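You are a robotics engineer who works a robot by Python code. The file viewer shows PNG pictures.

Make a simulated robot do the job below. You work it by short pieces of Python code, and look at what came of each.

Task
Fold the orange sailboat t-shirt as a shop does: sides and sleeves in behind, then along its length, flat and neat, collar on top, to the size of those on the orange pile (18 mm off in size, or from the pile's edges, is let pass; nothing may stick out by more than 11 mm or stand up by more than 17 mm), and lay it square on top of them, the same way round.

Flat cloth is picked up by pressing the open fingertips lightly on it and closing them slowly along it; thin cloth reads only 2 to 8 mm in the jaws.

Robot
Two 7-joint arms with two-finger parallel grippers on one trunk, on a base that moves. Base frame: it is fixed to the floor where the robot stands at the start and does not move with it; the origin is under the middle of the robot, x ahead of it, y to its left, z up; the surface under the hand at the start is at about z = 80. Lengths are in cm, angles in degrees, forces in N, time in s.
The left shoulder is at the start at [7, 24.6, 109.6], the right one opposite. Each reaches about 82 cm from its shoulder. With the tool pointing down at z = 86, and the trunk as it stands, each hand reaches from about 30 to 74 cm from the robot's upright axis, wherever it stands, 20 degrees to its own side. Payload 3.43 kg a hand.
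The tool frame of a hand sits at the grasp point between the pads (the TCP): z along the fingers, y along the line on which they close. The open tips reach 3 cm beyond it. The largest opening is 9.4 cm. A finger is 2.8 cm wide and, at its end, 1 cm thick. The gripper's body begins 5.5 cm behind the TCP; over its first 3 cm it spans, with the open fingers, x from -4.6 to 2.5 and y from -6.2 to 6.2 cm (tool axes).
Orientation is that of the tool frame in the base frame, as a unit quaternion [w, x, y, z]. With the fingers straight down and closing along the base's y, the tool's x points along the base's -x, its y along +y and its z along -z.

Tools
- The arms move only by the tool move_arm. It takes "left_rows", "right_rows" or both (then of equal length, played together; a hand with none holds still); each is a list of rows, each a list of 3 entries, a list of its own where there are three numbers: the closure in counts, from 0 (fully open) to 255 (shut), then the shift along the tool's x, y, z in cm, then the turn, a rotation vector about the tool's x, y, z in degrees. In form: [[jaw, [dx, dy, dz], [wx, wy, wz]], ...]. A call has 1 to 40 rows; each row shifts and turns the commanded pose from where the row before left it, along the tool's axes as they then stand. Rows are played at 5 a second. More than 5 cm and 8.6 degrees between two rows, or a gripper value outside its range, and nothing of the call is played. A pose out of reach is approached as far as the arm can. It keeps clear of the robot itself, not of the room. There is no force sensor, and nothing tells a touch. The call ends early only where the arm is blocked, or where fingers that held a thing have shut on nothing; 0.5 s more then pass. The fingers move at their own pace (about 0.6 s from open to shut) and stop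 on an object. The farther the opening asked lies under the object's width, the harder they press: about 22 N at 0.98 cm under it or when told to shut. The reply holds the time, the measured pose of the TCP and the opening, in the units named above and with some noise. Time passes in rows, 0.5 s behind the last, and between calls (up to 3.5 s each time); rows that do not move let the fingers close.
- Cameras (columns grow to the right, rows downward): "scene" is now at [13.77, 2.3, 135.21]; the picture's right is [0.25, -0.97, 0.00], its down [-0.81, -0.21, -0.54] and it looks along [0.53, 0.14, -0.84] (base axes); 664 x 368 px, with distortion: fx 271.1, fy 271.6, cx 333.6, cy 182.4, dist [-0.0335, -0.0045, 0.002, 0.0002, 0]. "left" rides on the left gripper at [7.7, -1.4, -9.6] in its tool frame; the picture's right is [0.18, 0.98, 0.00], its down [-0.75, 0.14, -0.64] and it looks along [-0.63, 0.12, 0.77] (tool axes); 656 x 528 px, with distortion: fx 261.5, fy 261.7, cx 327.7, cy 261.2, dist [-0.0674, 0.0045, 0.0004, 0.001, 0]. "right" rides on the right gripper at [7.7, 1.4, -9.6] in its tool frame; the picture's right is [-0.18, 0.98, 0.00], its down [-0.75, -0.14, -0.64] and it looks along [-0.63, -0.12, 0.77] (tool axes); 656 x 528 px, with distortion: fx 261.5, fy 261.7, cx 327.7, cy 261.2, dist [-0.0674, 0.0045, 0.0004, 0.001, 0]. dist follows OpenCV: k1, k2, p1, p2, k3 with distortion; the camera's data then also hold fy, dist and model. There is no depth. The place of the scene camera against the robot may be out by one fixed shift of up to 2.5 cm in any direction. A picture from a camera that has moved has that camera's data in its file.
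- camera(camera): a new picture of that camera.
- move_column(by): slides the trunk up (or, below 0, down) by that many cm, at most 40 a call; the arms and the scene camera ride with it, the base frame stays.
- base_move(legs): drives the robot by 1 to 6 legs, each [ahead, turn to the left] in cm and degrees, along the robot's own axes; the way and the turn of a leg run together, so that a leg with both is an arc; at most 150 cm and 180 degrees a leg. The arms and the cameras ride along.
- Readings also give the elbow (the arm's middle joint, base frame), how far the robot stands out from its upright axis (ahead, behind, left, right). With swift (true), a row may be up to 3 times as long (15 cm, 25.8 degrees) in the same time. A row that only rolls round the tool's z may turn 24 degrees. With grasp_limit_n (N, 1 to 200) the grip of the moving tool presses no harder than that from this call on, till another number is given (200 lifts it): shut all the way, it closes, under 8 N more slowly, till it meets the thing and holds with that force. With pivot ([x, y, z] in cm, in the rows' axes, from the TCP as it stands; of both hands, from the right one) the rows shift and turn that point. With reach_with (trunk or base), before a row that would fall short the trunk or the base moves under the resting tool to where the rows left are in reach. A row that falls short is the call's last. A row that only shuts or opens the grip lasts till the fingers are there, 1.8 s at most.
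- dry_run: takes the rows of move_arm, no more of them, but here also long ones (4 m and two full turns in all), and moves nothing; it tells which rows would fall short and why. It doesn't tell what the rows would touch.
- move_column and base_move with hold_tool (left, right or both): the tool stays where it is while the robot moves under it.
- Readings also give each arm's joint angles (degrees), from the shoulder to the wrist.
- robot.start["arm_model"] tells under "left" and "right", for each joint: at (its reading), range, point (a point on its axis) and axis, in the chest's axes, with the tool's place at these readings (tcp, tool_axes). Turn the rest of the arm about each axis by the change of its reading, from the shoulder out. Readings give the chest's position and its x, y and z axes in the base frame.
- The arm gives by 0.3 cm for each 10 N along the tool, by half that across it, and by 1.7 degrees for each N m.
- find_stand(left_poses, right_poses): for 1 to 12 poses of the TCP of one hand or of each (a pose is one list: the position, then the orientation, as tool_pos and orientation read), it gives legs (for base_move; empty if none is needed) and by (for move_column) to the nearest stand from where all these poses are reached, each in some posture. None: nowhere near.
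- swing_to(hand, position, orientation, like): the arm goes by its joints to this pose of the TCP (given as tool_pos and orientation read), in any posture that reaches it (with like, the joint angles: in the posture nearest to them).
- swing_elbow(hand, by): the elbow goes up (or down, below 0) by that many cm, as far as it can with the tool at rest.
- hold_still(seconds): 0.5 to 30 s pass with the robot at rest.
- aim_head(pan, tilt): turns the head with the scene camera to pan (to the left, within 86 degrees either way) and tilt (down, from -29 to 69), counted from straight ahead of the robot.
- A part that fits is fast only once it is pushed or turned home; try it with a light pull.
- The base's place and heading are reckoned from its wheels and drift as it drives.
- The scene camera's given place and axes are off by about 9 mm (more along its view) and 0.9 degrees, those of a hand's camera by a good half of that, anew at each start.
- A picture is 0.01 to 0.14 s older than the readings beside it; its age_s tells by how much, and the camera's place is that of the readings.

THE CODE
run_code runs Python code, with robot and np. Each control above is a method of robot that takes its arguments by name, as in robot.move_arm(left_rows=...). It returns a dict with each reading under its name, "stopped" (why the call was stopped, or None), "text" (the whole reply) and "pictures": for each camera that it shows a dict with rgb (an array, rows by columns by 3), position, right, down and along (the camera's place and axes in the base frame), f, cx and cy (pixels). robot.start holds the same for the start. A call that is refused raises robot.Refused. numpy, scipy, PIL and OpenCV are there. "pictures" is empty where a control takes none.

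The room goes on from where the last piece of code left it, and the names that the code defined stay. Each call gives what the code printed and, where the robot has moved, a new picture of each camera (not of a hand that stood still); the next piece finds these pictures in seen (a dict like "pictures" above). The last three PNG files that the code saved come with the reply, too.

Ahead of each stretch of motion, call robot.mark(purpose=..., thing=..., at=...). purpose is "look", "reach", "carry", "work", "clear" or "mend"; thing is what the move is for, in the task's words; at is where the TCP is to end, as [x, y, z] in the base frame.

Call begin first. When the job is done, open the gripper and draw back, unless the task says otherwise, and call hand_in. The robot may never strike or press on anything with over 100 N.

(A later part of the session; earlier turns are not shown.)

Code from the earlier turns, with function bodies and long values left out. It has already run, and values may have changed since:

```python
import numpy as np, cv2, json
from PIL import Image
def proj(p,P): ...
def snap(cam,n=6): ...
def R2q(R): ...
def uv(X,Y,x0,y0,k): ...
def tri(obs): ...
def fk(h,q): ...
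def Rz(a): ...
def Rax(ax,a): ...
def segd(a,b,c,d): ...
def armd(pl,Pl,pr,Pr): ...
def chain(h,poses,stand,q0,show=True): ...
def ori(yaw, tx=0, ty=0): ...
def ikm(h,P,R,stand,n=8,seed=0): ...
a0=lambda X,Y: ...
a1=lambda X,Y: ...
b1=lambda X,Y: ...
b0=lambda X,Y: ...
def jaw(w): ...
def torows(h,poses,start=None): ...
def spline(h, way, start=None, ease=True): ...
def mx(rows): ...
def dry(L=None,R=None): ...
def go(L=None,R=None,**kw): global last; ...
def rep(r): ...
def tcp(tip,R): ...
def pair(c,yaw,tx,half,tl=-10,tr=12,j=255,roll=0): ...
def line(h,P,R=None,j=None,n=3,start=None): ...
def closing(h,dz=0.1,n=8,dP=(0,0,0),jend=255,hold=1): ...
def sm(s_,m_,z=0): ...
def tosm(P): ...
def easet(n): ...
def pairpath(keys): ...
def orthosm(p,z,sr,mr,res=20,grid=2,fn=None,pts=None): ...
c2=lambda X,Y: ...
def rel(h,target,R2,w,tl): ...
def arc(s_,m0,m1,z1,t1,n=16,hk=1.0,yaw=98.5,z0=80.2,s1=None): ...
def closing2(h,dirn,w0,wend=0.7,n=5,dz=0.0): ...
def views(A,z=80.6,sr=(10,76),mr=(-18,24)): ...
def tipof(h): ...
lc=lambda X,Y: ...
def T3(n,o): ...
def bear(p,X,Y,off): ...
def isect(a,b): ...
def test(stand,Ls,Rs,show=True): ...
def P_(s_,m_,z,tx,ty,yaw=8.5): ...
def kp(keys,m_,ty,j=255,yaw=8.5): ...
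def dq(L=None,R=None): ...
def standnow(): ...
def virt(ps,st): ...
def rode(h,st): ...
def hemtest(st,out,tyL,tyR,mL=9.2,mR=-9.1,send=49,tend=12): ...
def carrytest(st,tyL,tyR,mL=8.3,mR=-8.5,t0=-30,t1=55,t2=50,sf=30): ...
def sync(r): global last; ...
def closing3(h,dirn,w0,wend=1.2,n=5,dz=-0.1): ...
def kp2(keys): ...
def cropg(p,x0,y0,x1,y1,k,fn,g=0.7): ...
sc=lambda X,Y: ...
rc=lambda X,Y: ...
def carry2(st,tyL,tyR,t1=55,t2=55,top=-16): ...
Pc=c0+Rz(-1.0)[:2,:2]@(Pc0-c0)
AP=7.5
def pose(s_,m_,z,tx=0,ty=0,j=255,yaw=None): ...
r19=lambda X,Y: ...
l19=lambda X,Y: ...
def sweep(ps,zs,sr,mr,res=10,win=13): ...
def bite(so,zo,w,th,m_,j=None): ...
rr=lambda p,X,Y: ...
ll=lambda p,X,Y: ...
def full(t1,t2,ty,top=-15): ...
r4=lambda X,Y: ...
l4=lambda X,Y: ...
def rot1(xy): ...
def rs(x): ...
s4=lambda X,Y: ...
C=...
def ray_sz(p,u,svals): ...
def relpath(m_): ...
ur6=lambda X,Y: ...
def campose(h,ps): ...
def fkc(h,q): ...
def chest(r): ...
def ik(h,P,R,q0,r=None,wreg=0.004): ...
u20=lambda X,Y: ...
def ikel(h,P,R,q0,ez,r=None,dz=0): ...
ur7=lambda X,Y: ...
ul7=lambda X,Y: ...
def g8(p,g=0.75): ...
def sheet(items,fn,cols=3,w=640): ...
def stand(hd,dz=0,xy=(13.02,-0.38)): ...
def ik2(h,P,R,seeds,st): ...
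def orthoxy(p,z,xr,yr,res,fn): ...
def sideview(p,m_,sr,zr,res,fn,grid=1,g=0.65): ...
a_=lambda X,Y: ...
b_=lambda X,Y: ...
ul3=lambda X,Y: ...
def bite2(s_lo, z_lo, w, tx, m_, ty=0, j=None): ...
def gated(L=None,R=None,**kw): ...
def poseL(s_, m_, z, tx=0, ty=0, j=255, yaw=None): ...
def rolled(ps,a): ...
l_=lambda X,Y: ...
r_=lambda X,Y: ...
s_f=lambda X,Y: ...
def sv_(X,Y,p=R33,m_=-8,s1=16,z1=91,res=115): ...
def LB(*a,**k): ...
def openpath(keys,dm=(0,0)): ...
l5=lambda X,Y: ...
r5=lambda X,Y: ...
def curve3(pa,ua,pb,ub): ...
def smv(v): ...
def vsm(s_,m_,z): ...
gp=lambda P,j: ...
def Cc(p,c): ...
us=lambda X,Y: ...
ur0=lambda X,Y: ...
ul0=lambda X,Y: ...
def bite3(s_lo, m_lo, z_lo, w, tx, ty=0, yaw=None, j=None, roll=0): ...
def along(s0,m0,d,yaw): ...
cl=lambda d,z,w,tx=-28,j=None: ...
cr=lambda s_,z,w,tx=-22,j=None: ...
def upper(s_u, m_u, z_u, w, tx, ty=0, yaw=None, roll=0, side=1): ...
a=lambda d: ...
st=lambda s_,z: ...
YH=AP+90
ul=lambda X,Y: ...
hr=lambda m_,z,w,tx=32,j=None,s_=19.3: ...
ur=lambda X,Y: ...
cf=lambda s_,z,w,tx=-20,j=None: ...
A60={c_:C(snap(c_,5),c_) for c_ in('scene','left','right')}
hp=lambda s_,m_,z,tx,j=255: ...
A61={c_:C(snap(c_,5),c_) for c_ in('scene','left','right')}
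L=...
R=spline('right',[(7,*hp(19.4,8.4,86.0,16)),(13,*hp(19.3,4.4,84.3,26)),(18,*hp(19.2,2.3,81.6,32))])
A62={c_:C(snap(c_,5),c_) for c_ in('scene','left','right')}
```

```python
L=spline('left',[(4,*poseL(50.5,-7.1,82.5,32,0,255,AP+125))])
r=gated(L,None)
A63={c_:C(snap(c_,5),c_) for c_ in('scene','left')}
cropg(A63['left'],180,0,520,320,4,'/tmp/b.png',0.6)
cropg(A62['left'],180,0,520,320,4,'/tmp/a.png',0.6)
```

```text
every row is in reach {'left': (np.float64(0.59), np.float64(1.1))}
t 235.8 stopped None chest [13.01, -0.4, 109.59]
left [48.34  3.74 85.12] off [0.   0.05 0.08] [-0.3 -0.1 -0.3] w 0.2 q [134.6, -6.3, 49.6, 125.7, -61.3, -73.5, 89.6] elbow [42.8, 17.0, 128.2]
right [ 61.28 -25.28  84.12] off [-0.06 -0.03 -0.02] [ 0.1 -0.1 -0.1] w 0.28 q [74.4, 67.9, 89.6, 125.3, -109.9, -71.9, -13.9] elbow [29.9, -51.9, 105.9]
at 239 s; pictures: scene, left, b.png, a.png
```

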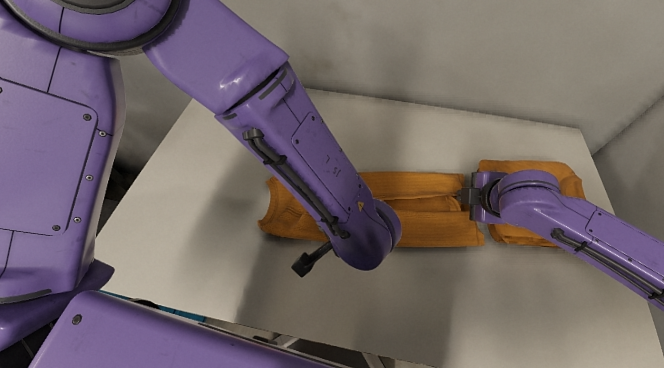

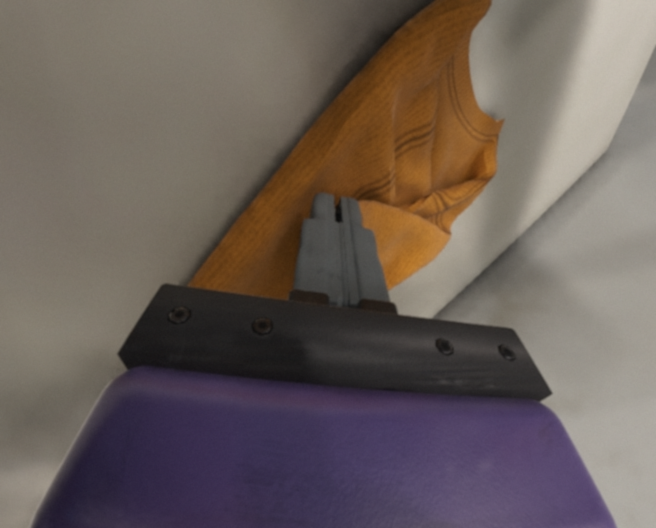

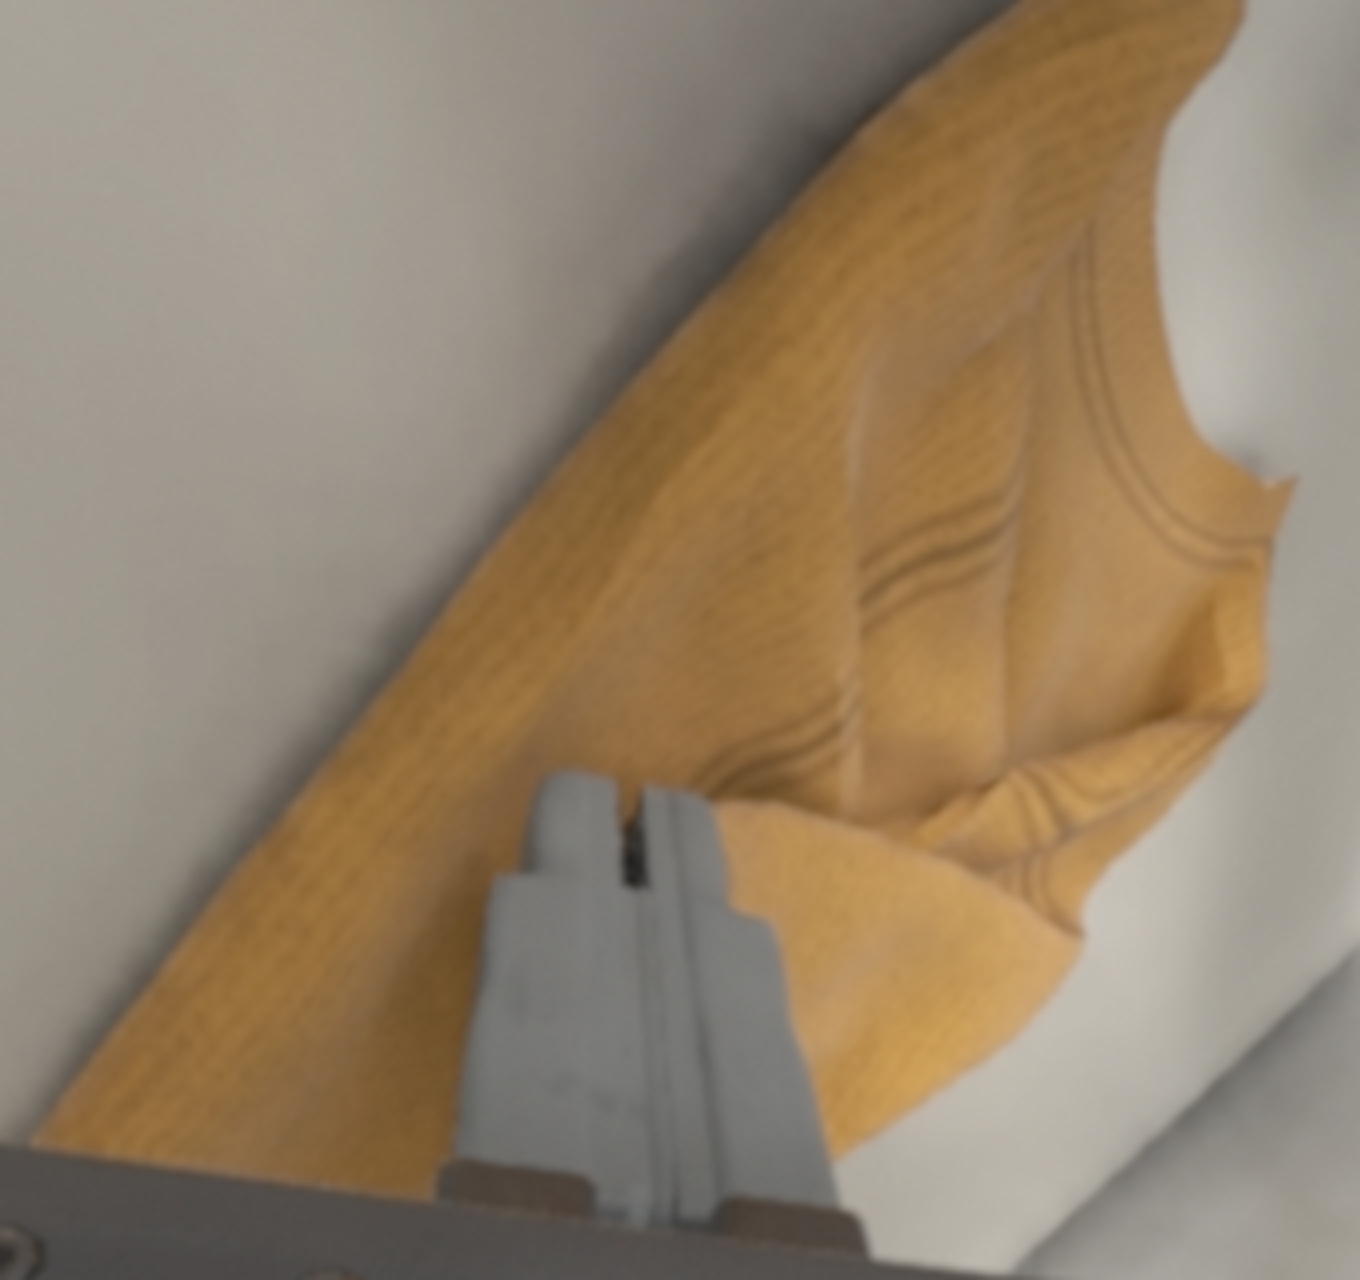

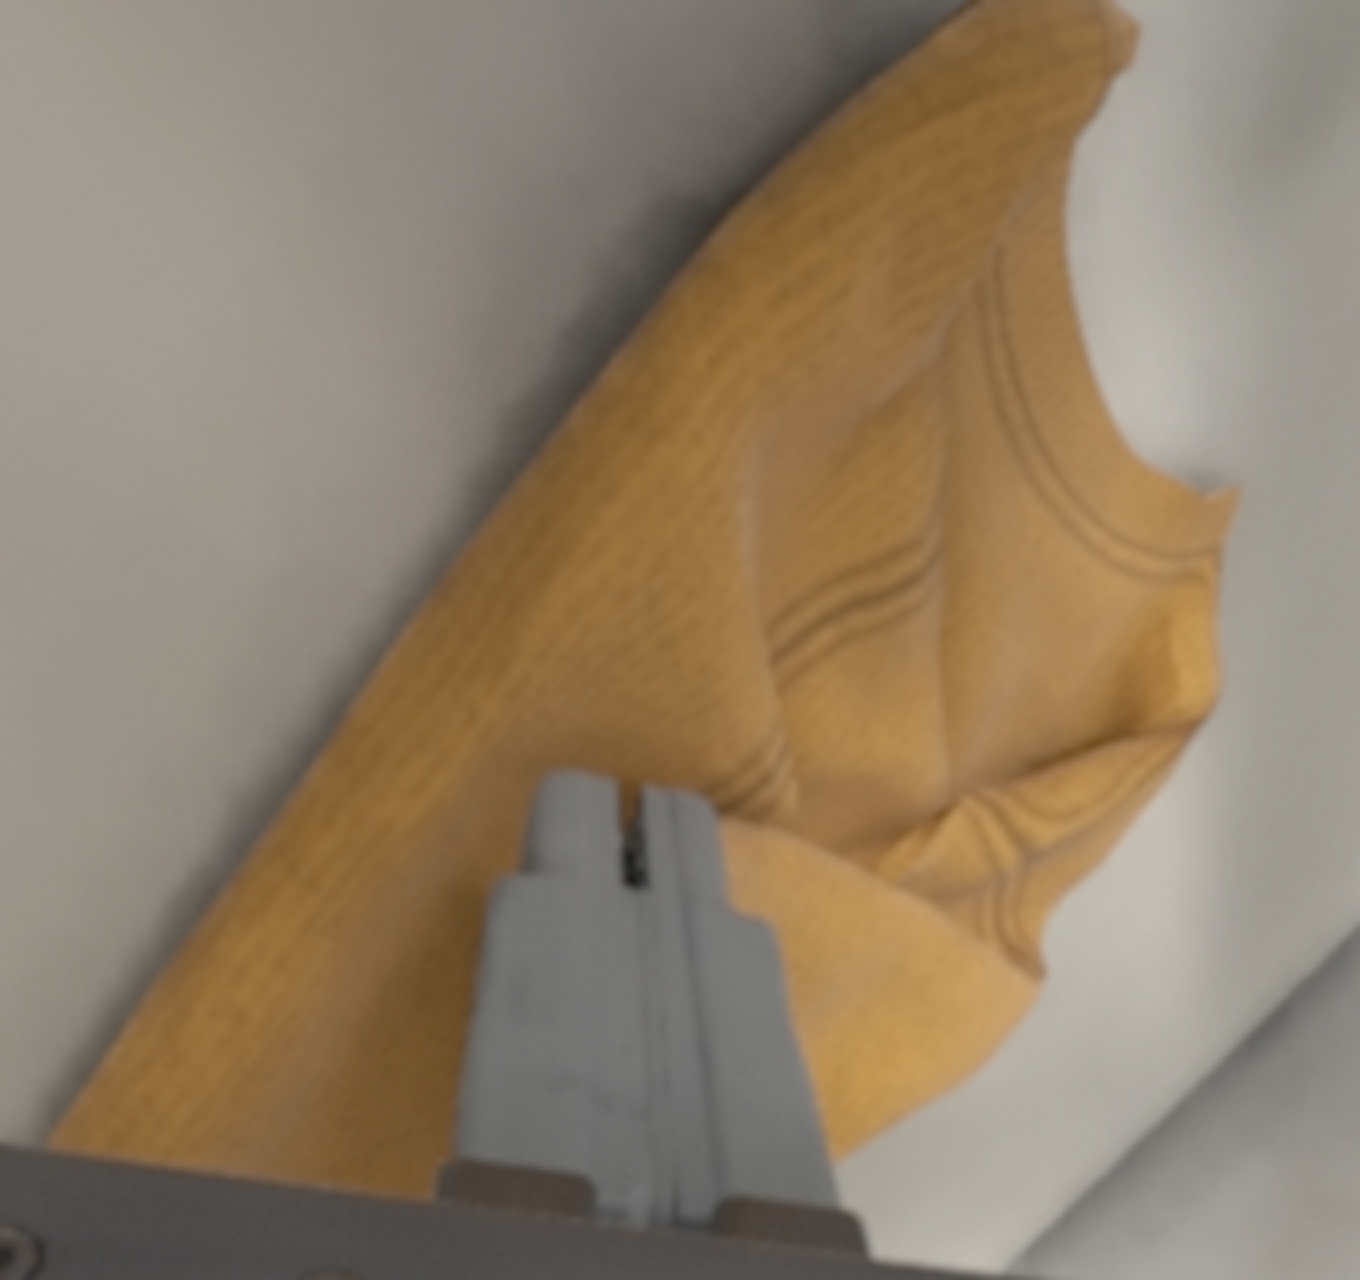

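```python
YL=AP+125
b=lambda d:(50.9-0.57*d,-6.3-0.82*d)   # outward along the sleeve
L=[poseL(50.8,-6.6,82.4,30,0,255,YL),upper(*b(0),82.5,1.4,25,0,YL,180,-1),upper(*b(0),82.7,2.1,18,0,YL,180,-1),upper(*b(0.9),82.8,2.1,12,0,YL,180,-1),upper(*b(2.0),82.8,2.1,8,0,YL,180,-1),upper(*b(3.0),83.1,2.2,6,0,YL,180,-1),upper(*b(3.5),84.8,2.4,5,0,YL-4,180,-1)]
R=[hp(19.2,2.3,81.5,30),upper(19.2,2.45,81.65,1.3,24,0,YH,0,-1),upper(19.2,2.45,81.7,1.9,17,0,YH,0,-1),upper(19.2,1.9,81.6,1.9,11,0,YH,0,-1),upper(19.2,1.2,81.6,1.9,7,0,YH,0,-1),upper(19.2,0.7,82.2,2.0,5,0,YH,0,-1),upper(19.3,0.6,84.2,2.2,5,0,YH-4,0,-1)]
Lp=poseL(40,10,94,10,0,jaw(3.5),AP+25); Rp=pose(19,-7.5,90,8,-12,jaw(3.5))
L+=spline('left',[(4,*poseL(48,-6,91,5,0,jaw(3),AP+100)),(16,*Lp)],start=L[-1]); R+=spline('right',[(3,*pose(19.3,-1.5,88,5,0,jaw(2.8),AP+72)),(16,*Rp)],start=R[-1])
robot.mark(purpose="mend",thing="hem of the t-shirt",at=[float(v) for v in Rp[0]])
r=gated(L,R)
A64={c_:C(snap(c_,6),c_) for c_ in('scene','left','right')}
sheet([(64,'left'),(64,'right')],'/tmp/b.png',cols=2,w=950)
orthosm(A64['scene'],80.7,(12,70),(-16,14),res=30,fn='/tmp/a.png')
cropg(A64['scene'],245,150,495,265,7,'/tmp/c.png',0.6)
```

```text
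every row is in reach {'left': (np.float64(2.27), np.float64(7.0)), 'right': (np.float64(2.01), np.float64(7.0))}
t 243.7 stopped None chest [13.0, -0.39, 109.56]
left [67.59 -2.87 96.98] off [0.04 0.11 0.03] [-0.2  0.2  0. ] w 3.33 q [104.4, 20.1, 81.2, 83.3, -49.4, -93.2, -54.0] elbow [49.4, 29.2, 116.2]
right [ 52.54 -26.21  92.88] off [-0.01 -0.01 -0.03] [-0.1  0.1  0.1] w 3.47 q [102.4, 68.8, 80.7, 134.4, -65.8, -106.7, 87.5] elbow [29.8, -52.1, 111.9]
at 244 s; pictures: scene, right, left, b.png, a.png, c.png
```

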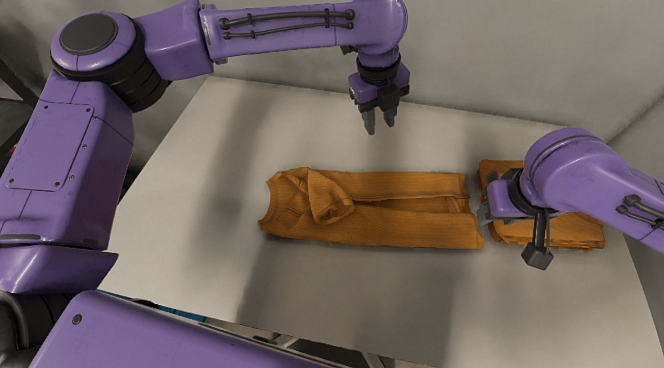

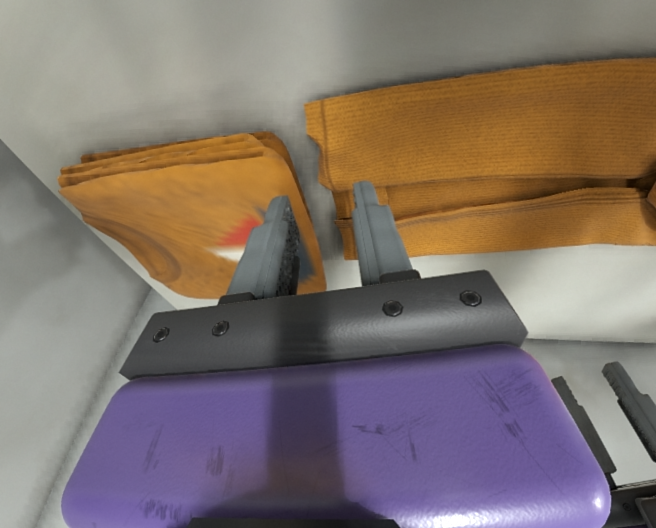

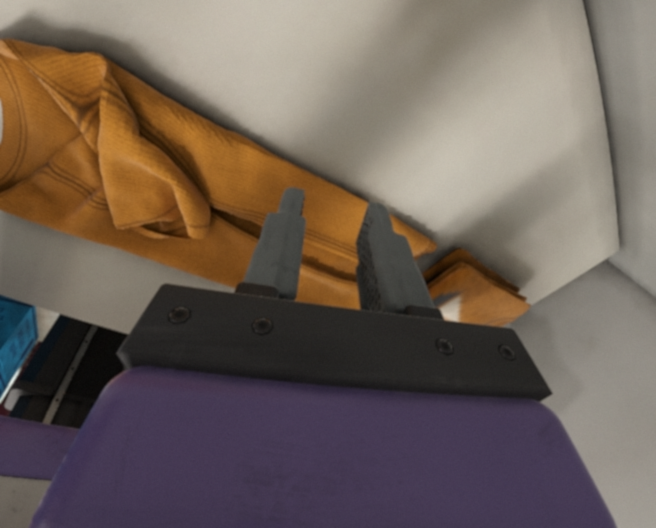

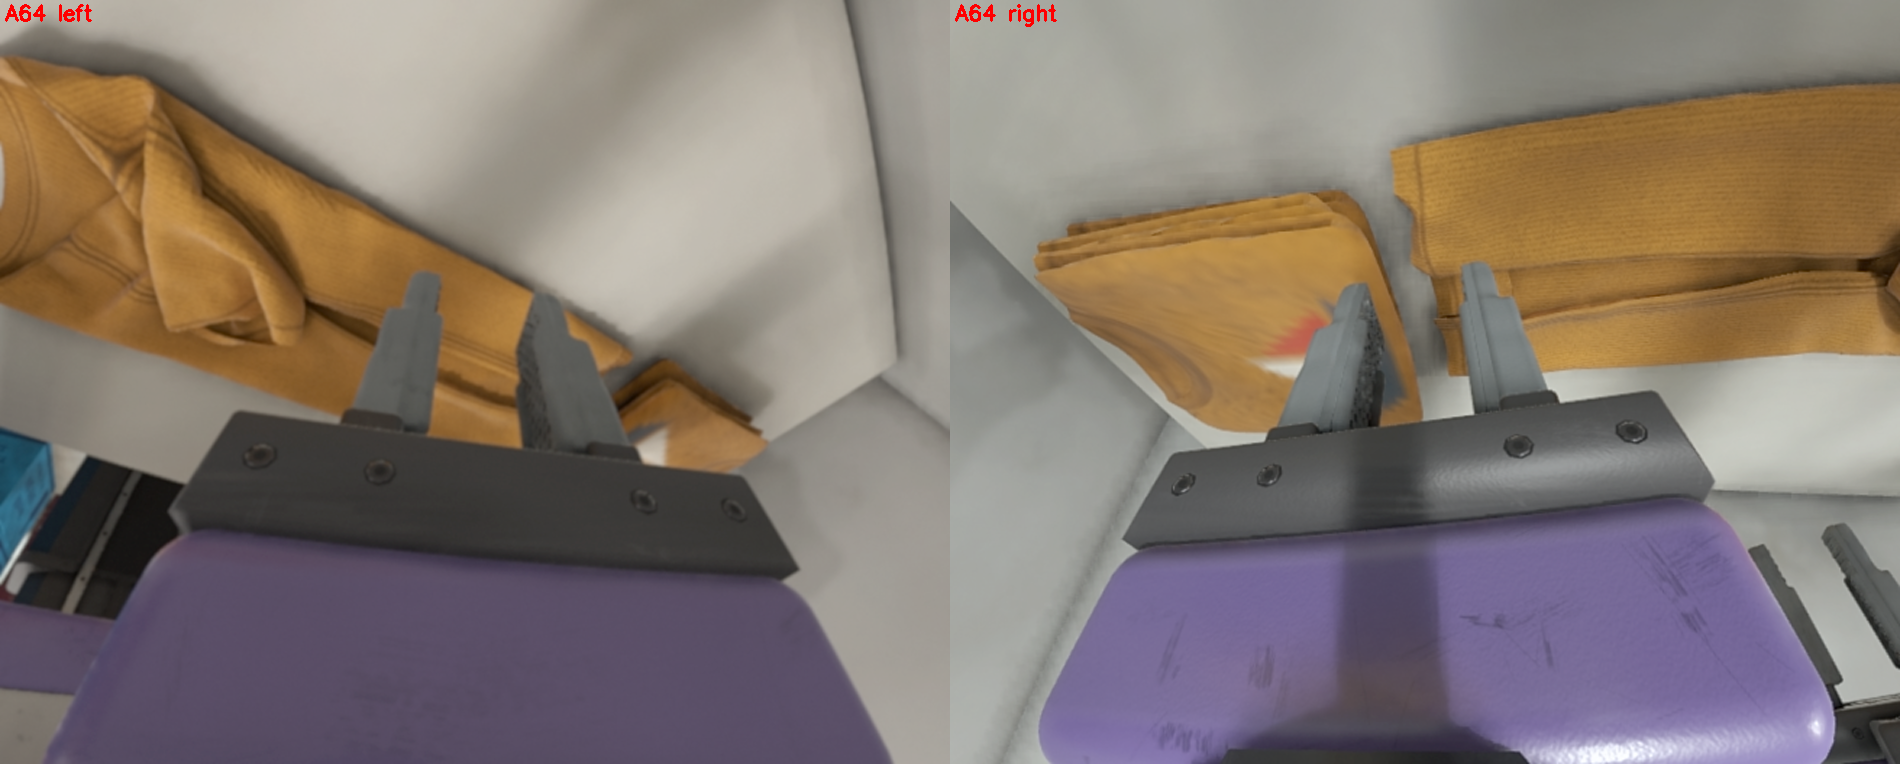

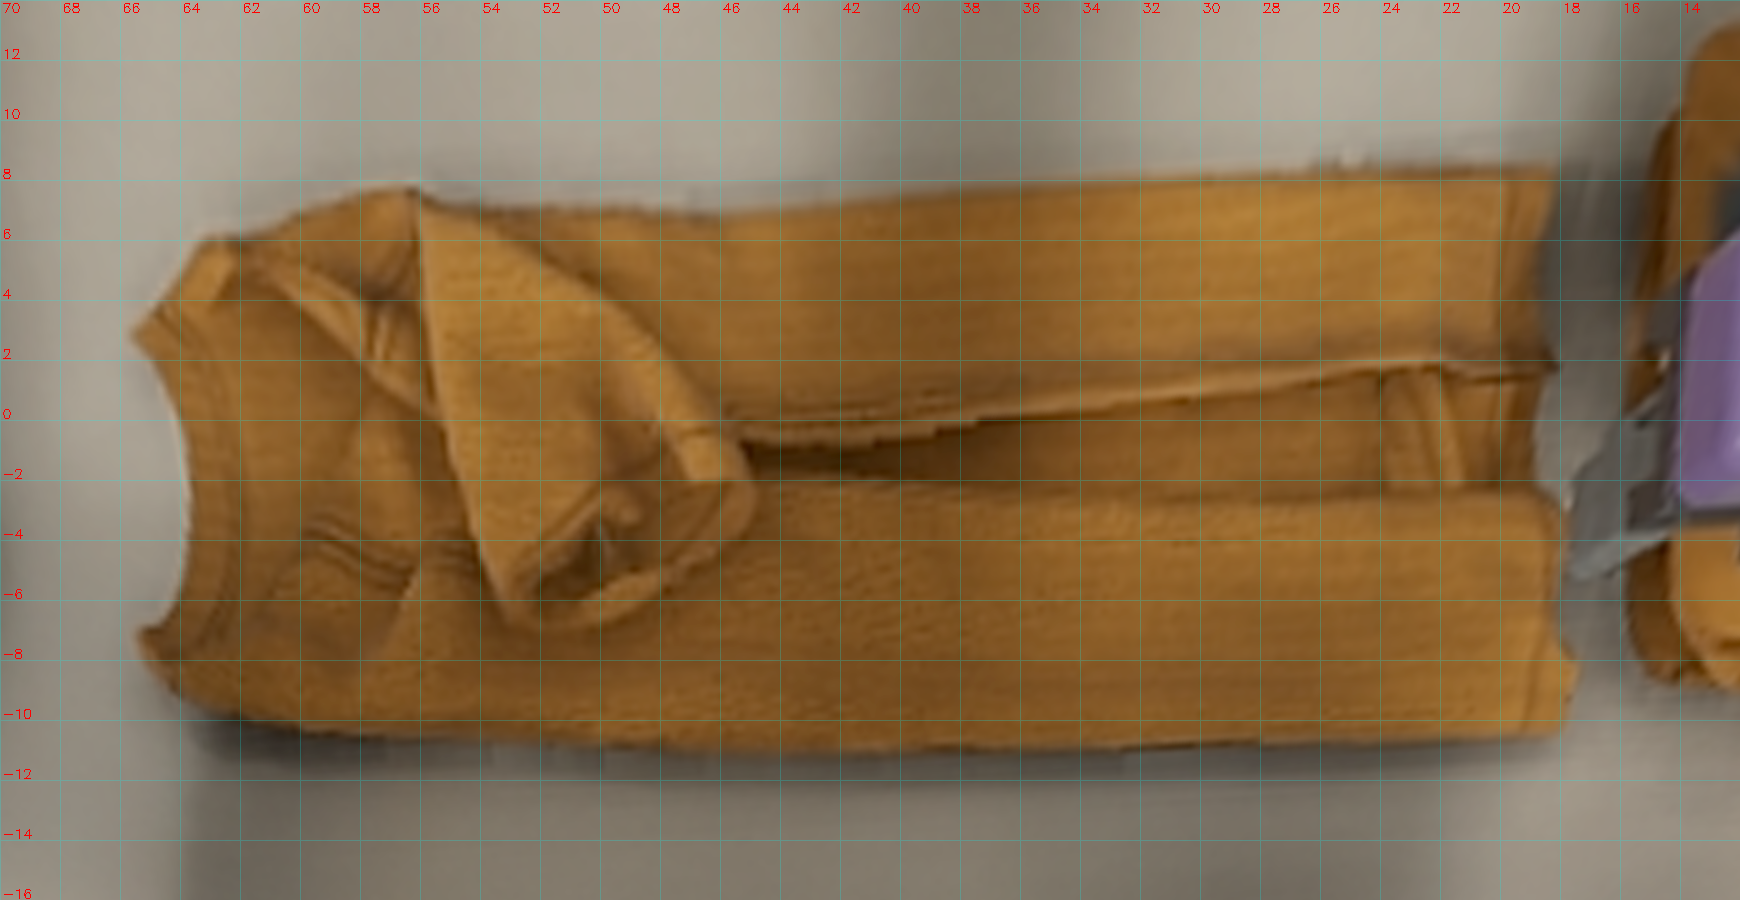

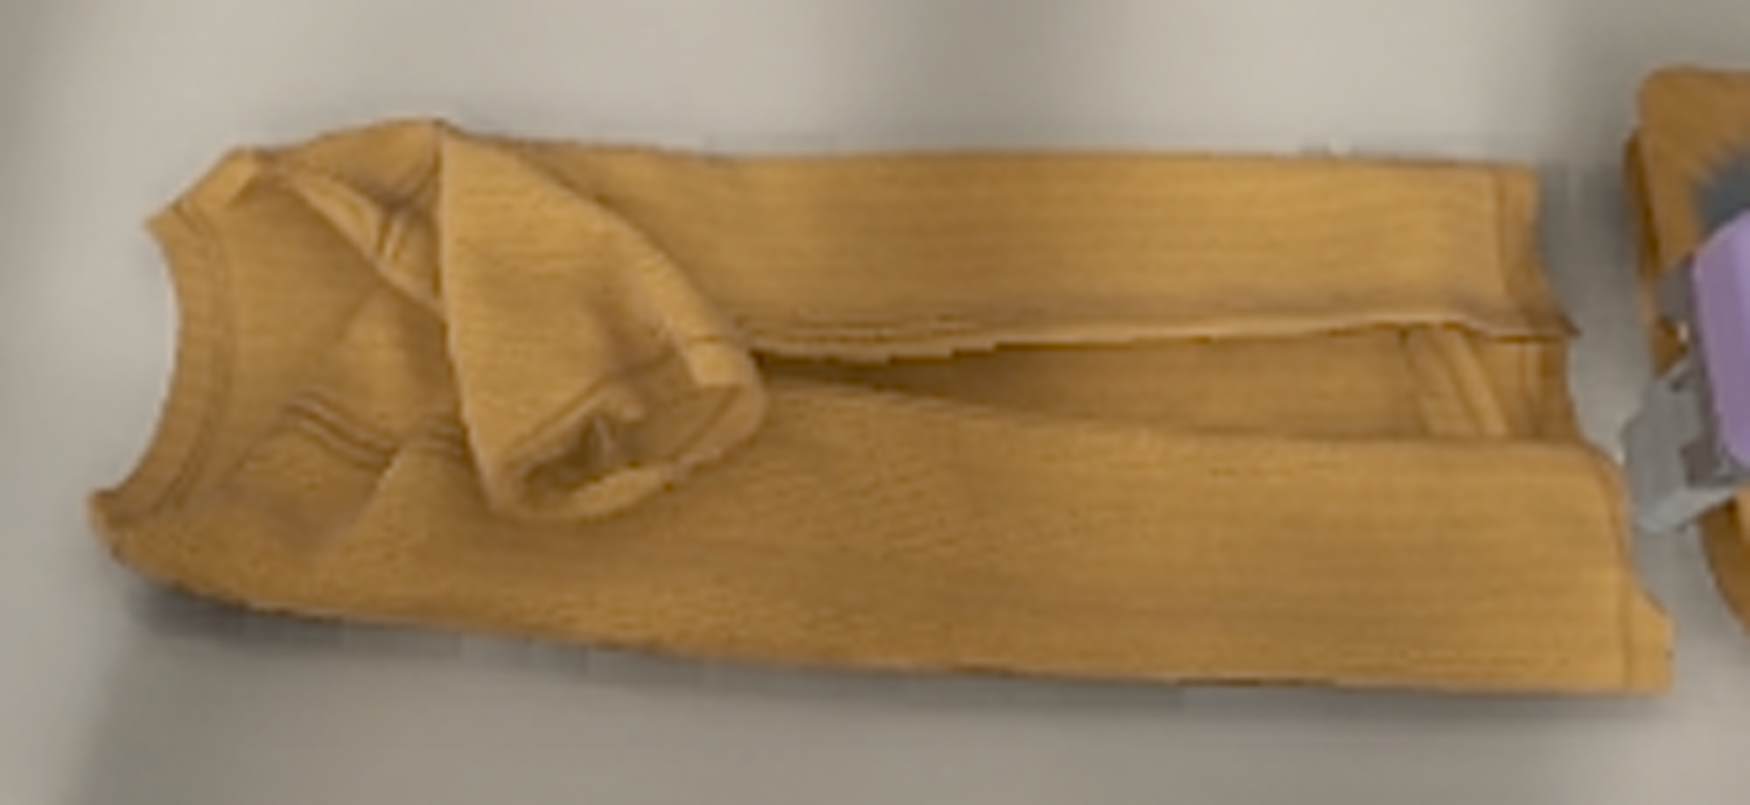

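```python
pl,ps=A64['left'],A64['scene']
cropg(pl,0,20,260,270,6,'/tmp/a.png',0.6)
cropg(ps,255,158,365,240,14,'/tmp/b.png',0.6)
print(tosm(pl['position']),pl['position'][2],tosm(ps['position']),ps['position'][2])
```

```text
[46.55254178 14.78402164] 106.11269468039838 [ 48.67442979 -30.83963837] 133.910486498105
at 244 s; pictures: a.png, b.png
```

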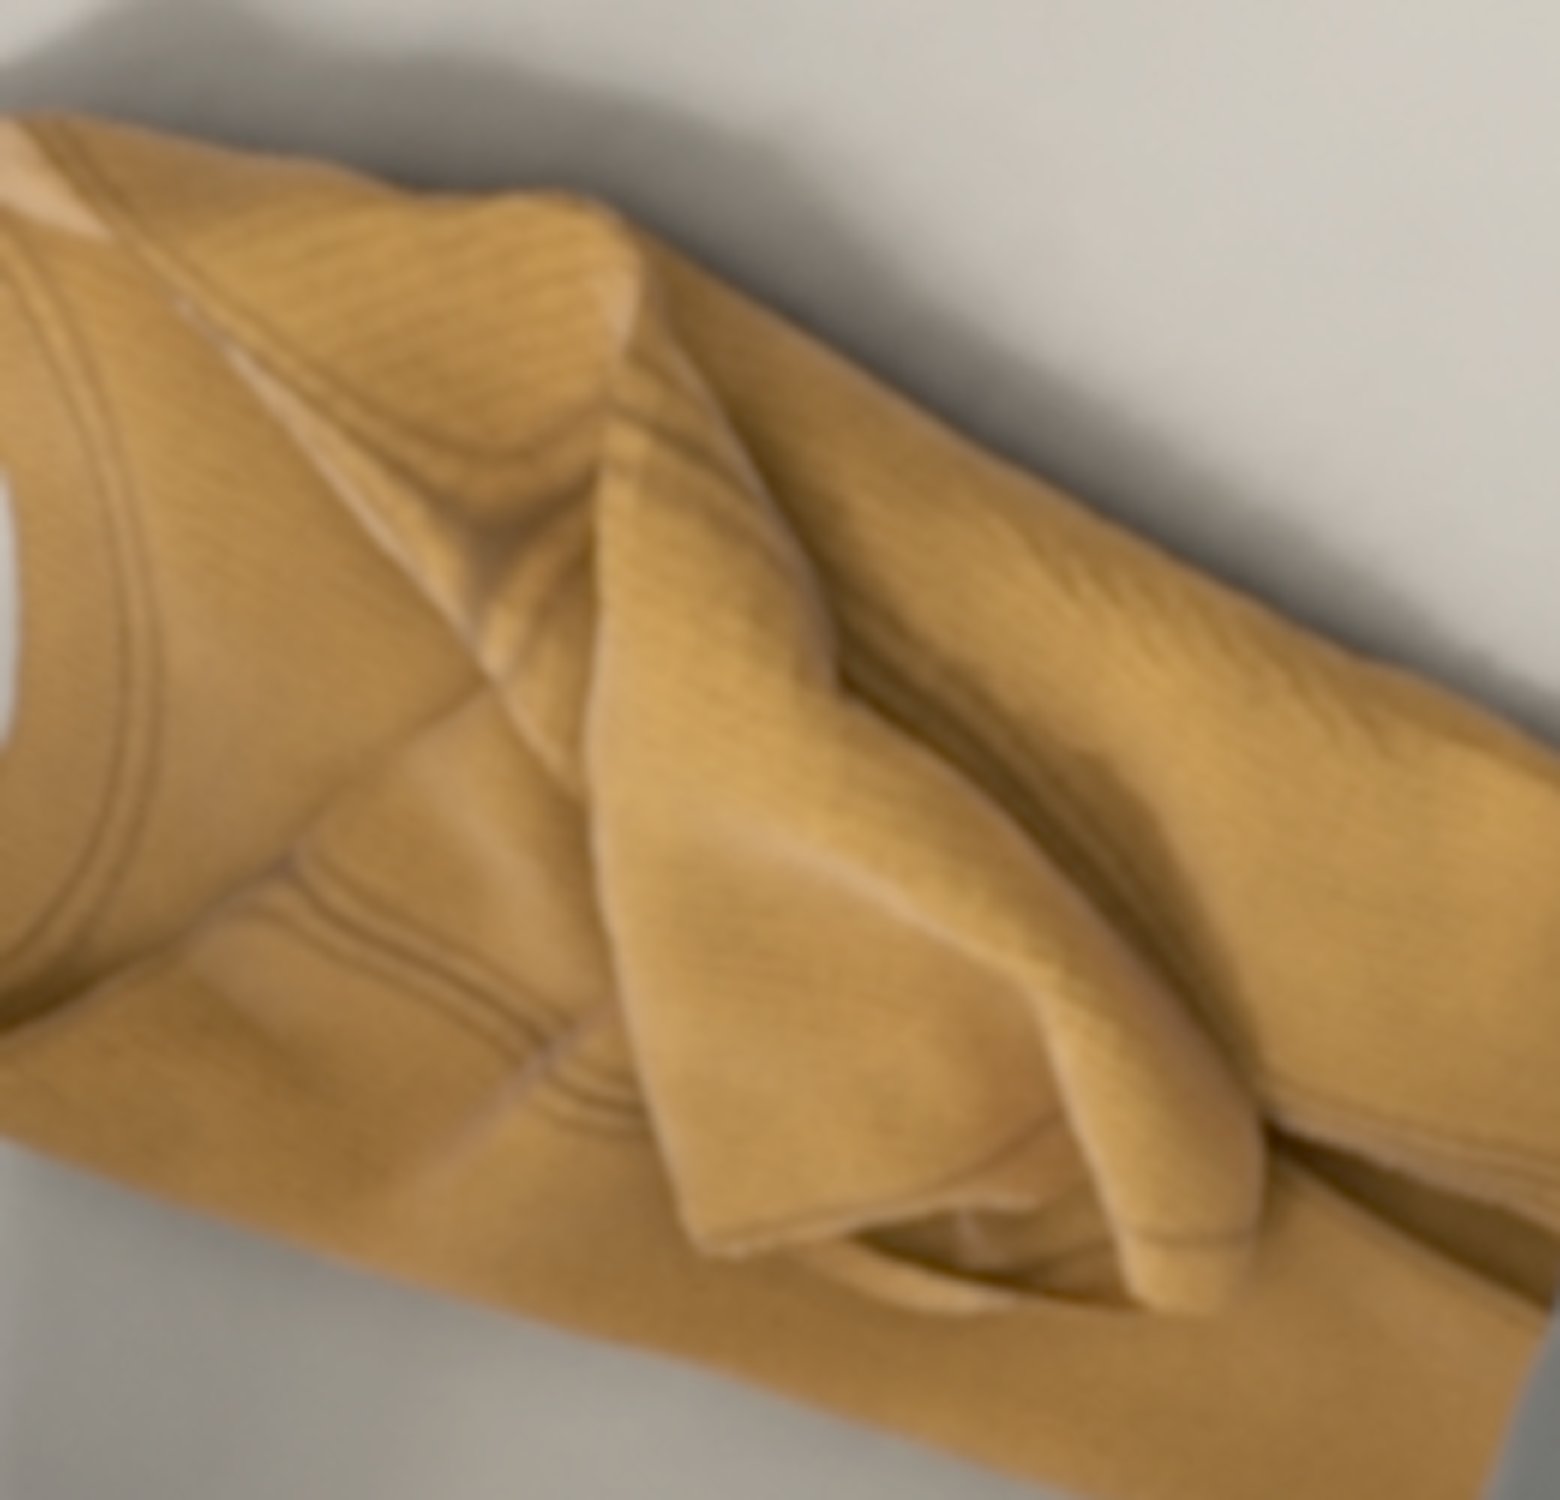

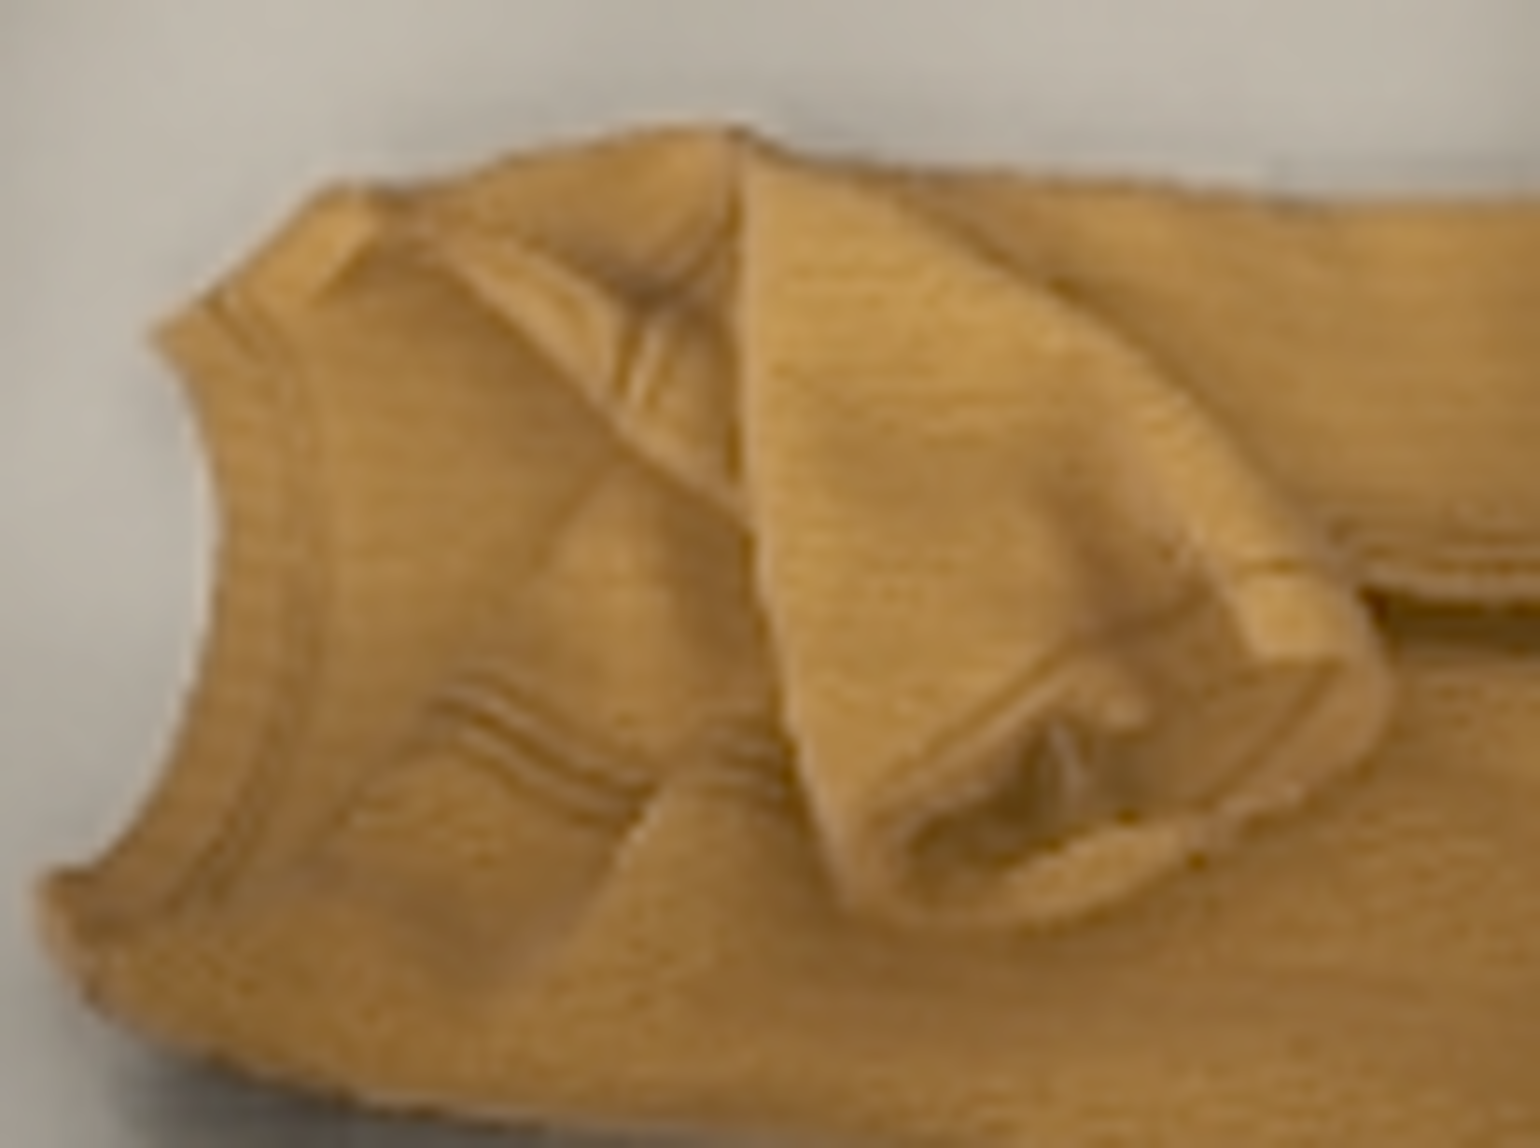

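```python
import inspect
A65={c:C(snap(c),c) for c in('scene','left','right')}
for c in A65: Image.fromarray(A65[c]['rgb']).save(f'/tmp/a65_{c}.png')
orthosm(A65['scene'],80.7,(-14,70),(-18,16),res=18,fn='/tmp/o1.png')
cropg(A65['left'],0,0,656,528,2,'/tmp/o2.png')
cropg(A65['right'],0,0,656,528,2,'/tmp/o3.png')
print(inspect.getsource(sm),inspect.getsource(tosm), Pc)
```

```text
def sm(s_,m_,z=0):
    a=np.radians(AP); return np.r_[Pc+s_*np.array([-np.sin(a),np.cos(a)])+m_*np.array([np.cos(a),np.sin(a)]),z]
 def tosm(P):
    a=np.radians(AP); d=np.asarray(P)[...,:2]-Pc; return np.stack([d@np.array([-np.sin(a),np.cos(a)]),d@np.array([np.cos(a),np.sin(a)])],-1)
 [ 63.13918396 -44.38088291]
at 244 s; pictures: o1.png, o2.png, o3.png
```

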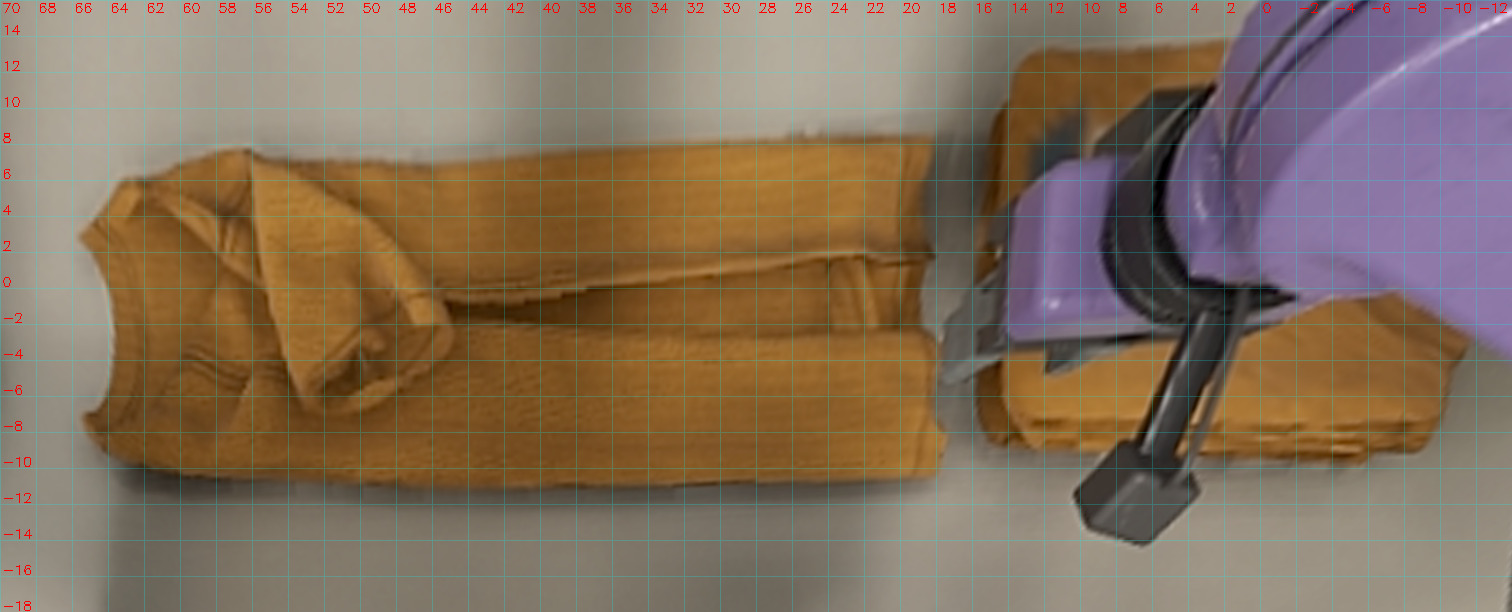

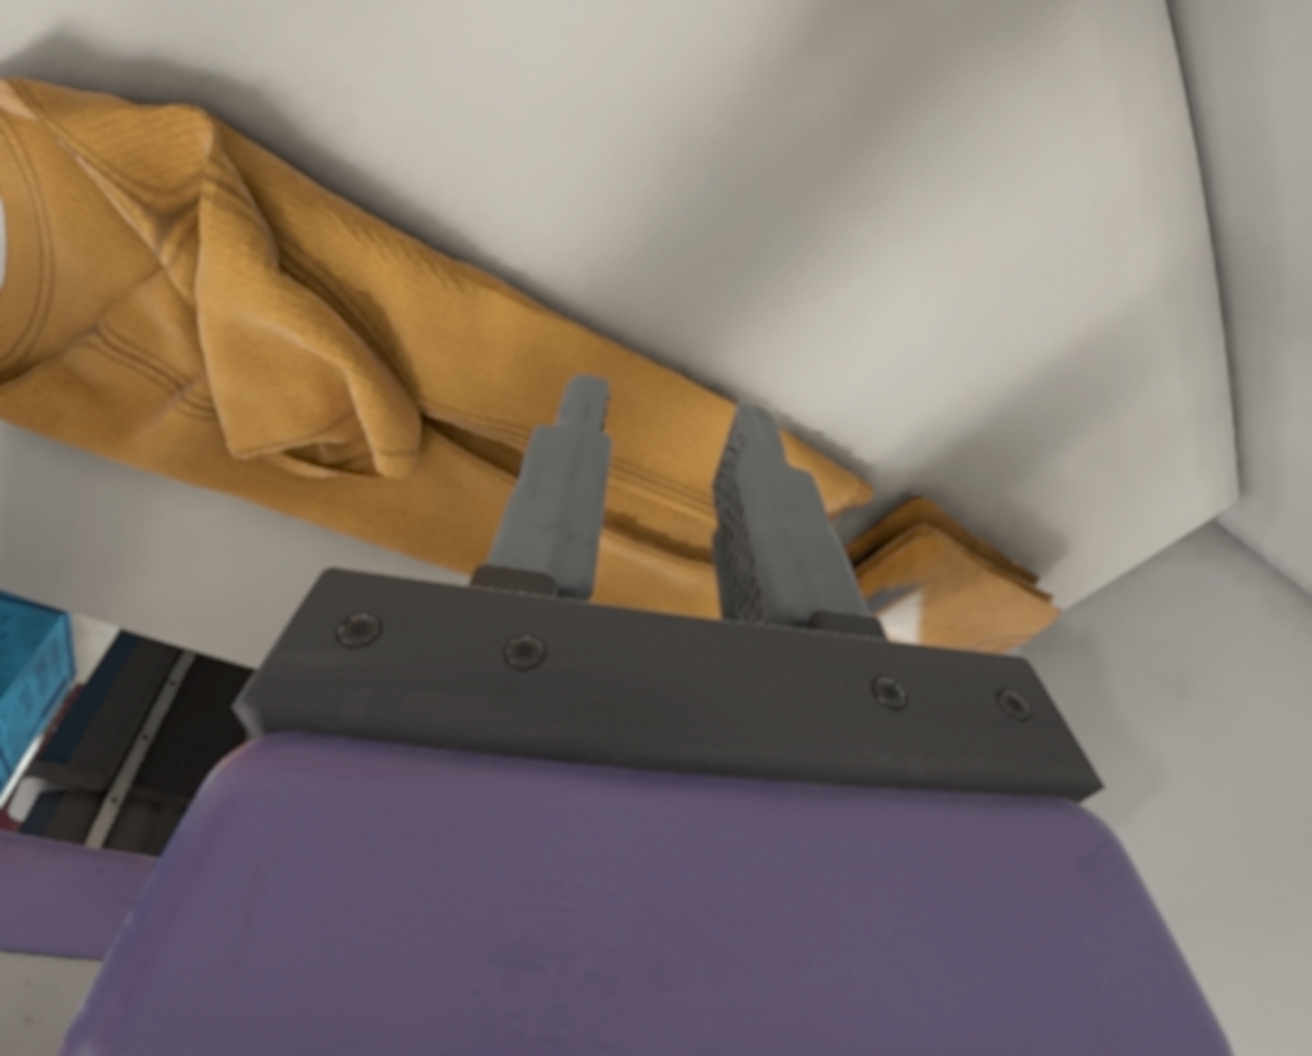

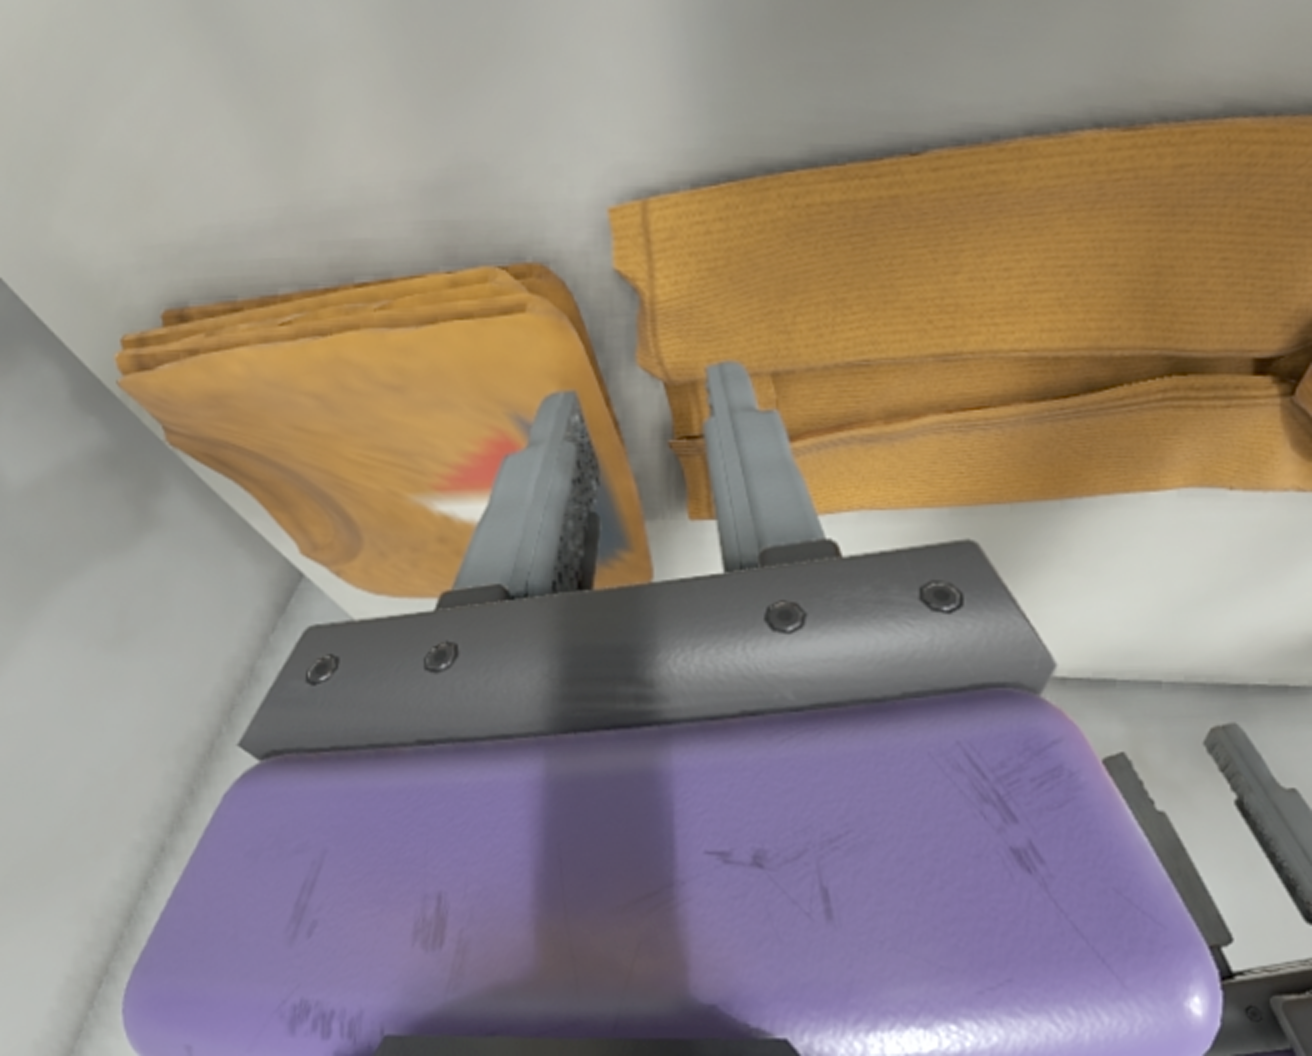

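```python
cropg(A65['left'],0,20,260,270,5,'/tmp/o1.png')
print(proj(A65['scene'],np.array([sm(66,10,81),sm(66,-12,81),sm(42,10,81),sm(42,-12,81)])))
cropg(A65['scene'],255,158,355,248,14,'/tmp/o2.png')
for c in A65: print(c, tosm(A65[c]['position']).round(1), A65[c]['position'][2].round(1))
```

```text
[[269.11664853 156.40423008]
 [249.20432242 241.57674513]
 [366.22358274 161.67261893]
 [367.30397954 248.78981695]]
scene [ 48.7 -30.8] 133.9
left [46.6 14.8] 106.1
right [ 22.1 -17.3] 100.9
at 244 s; pictures: o1.png, o2.png
```

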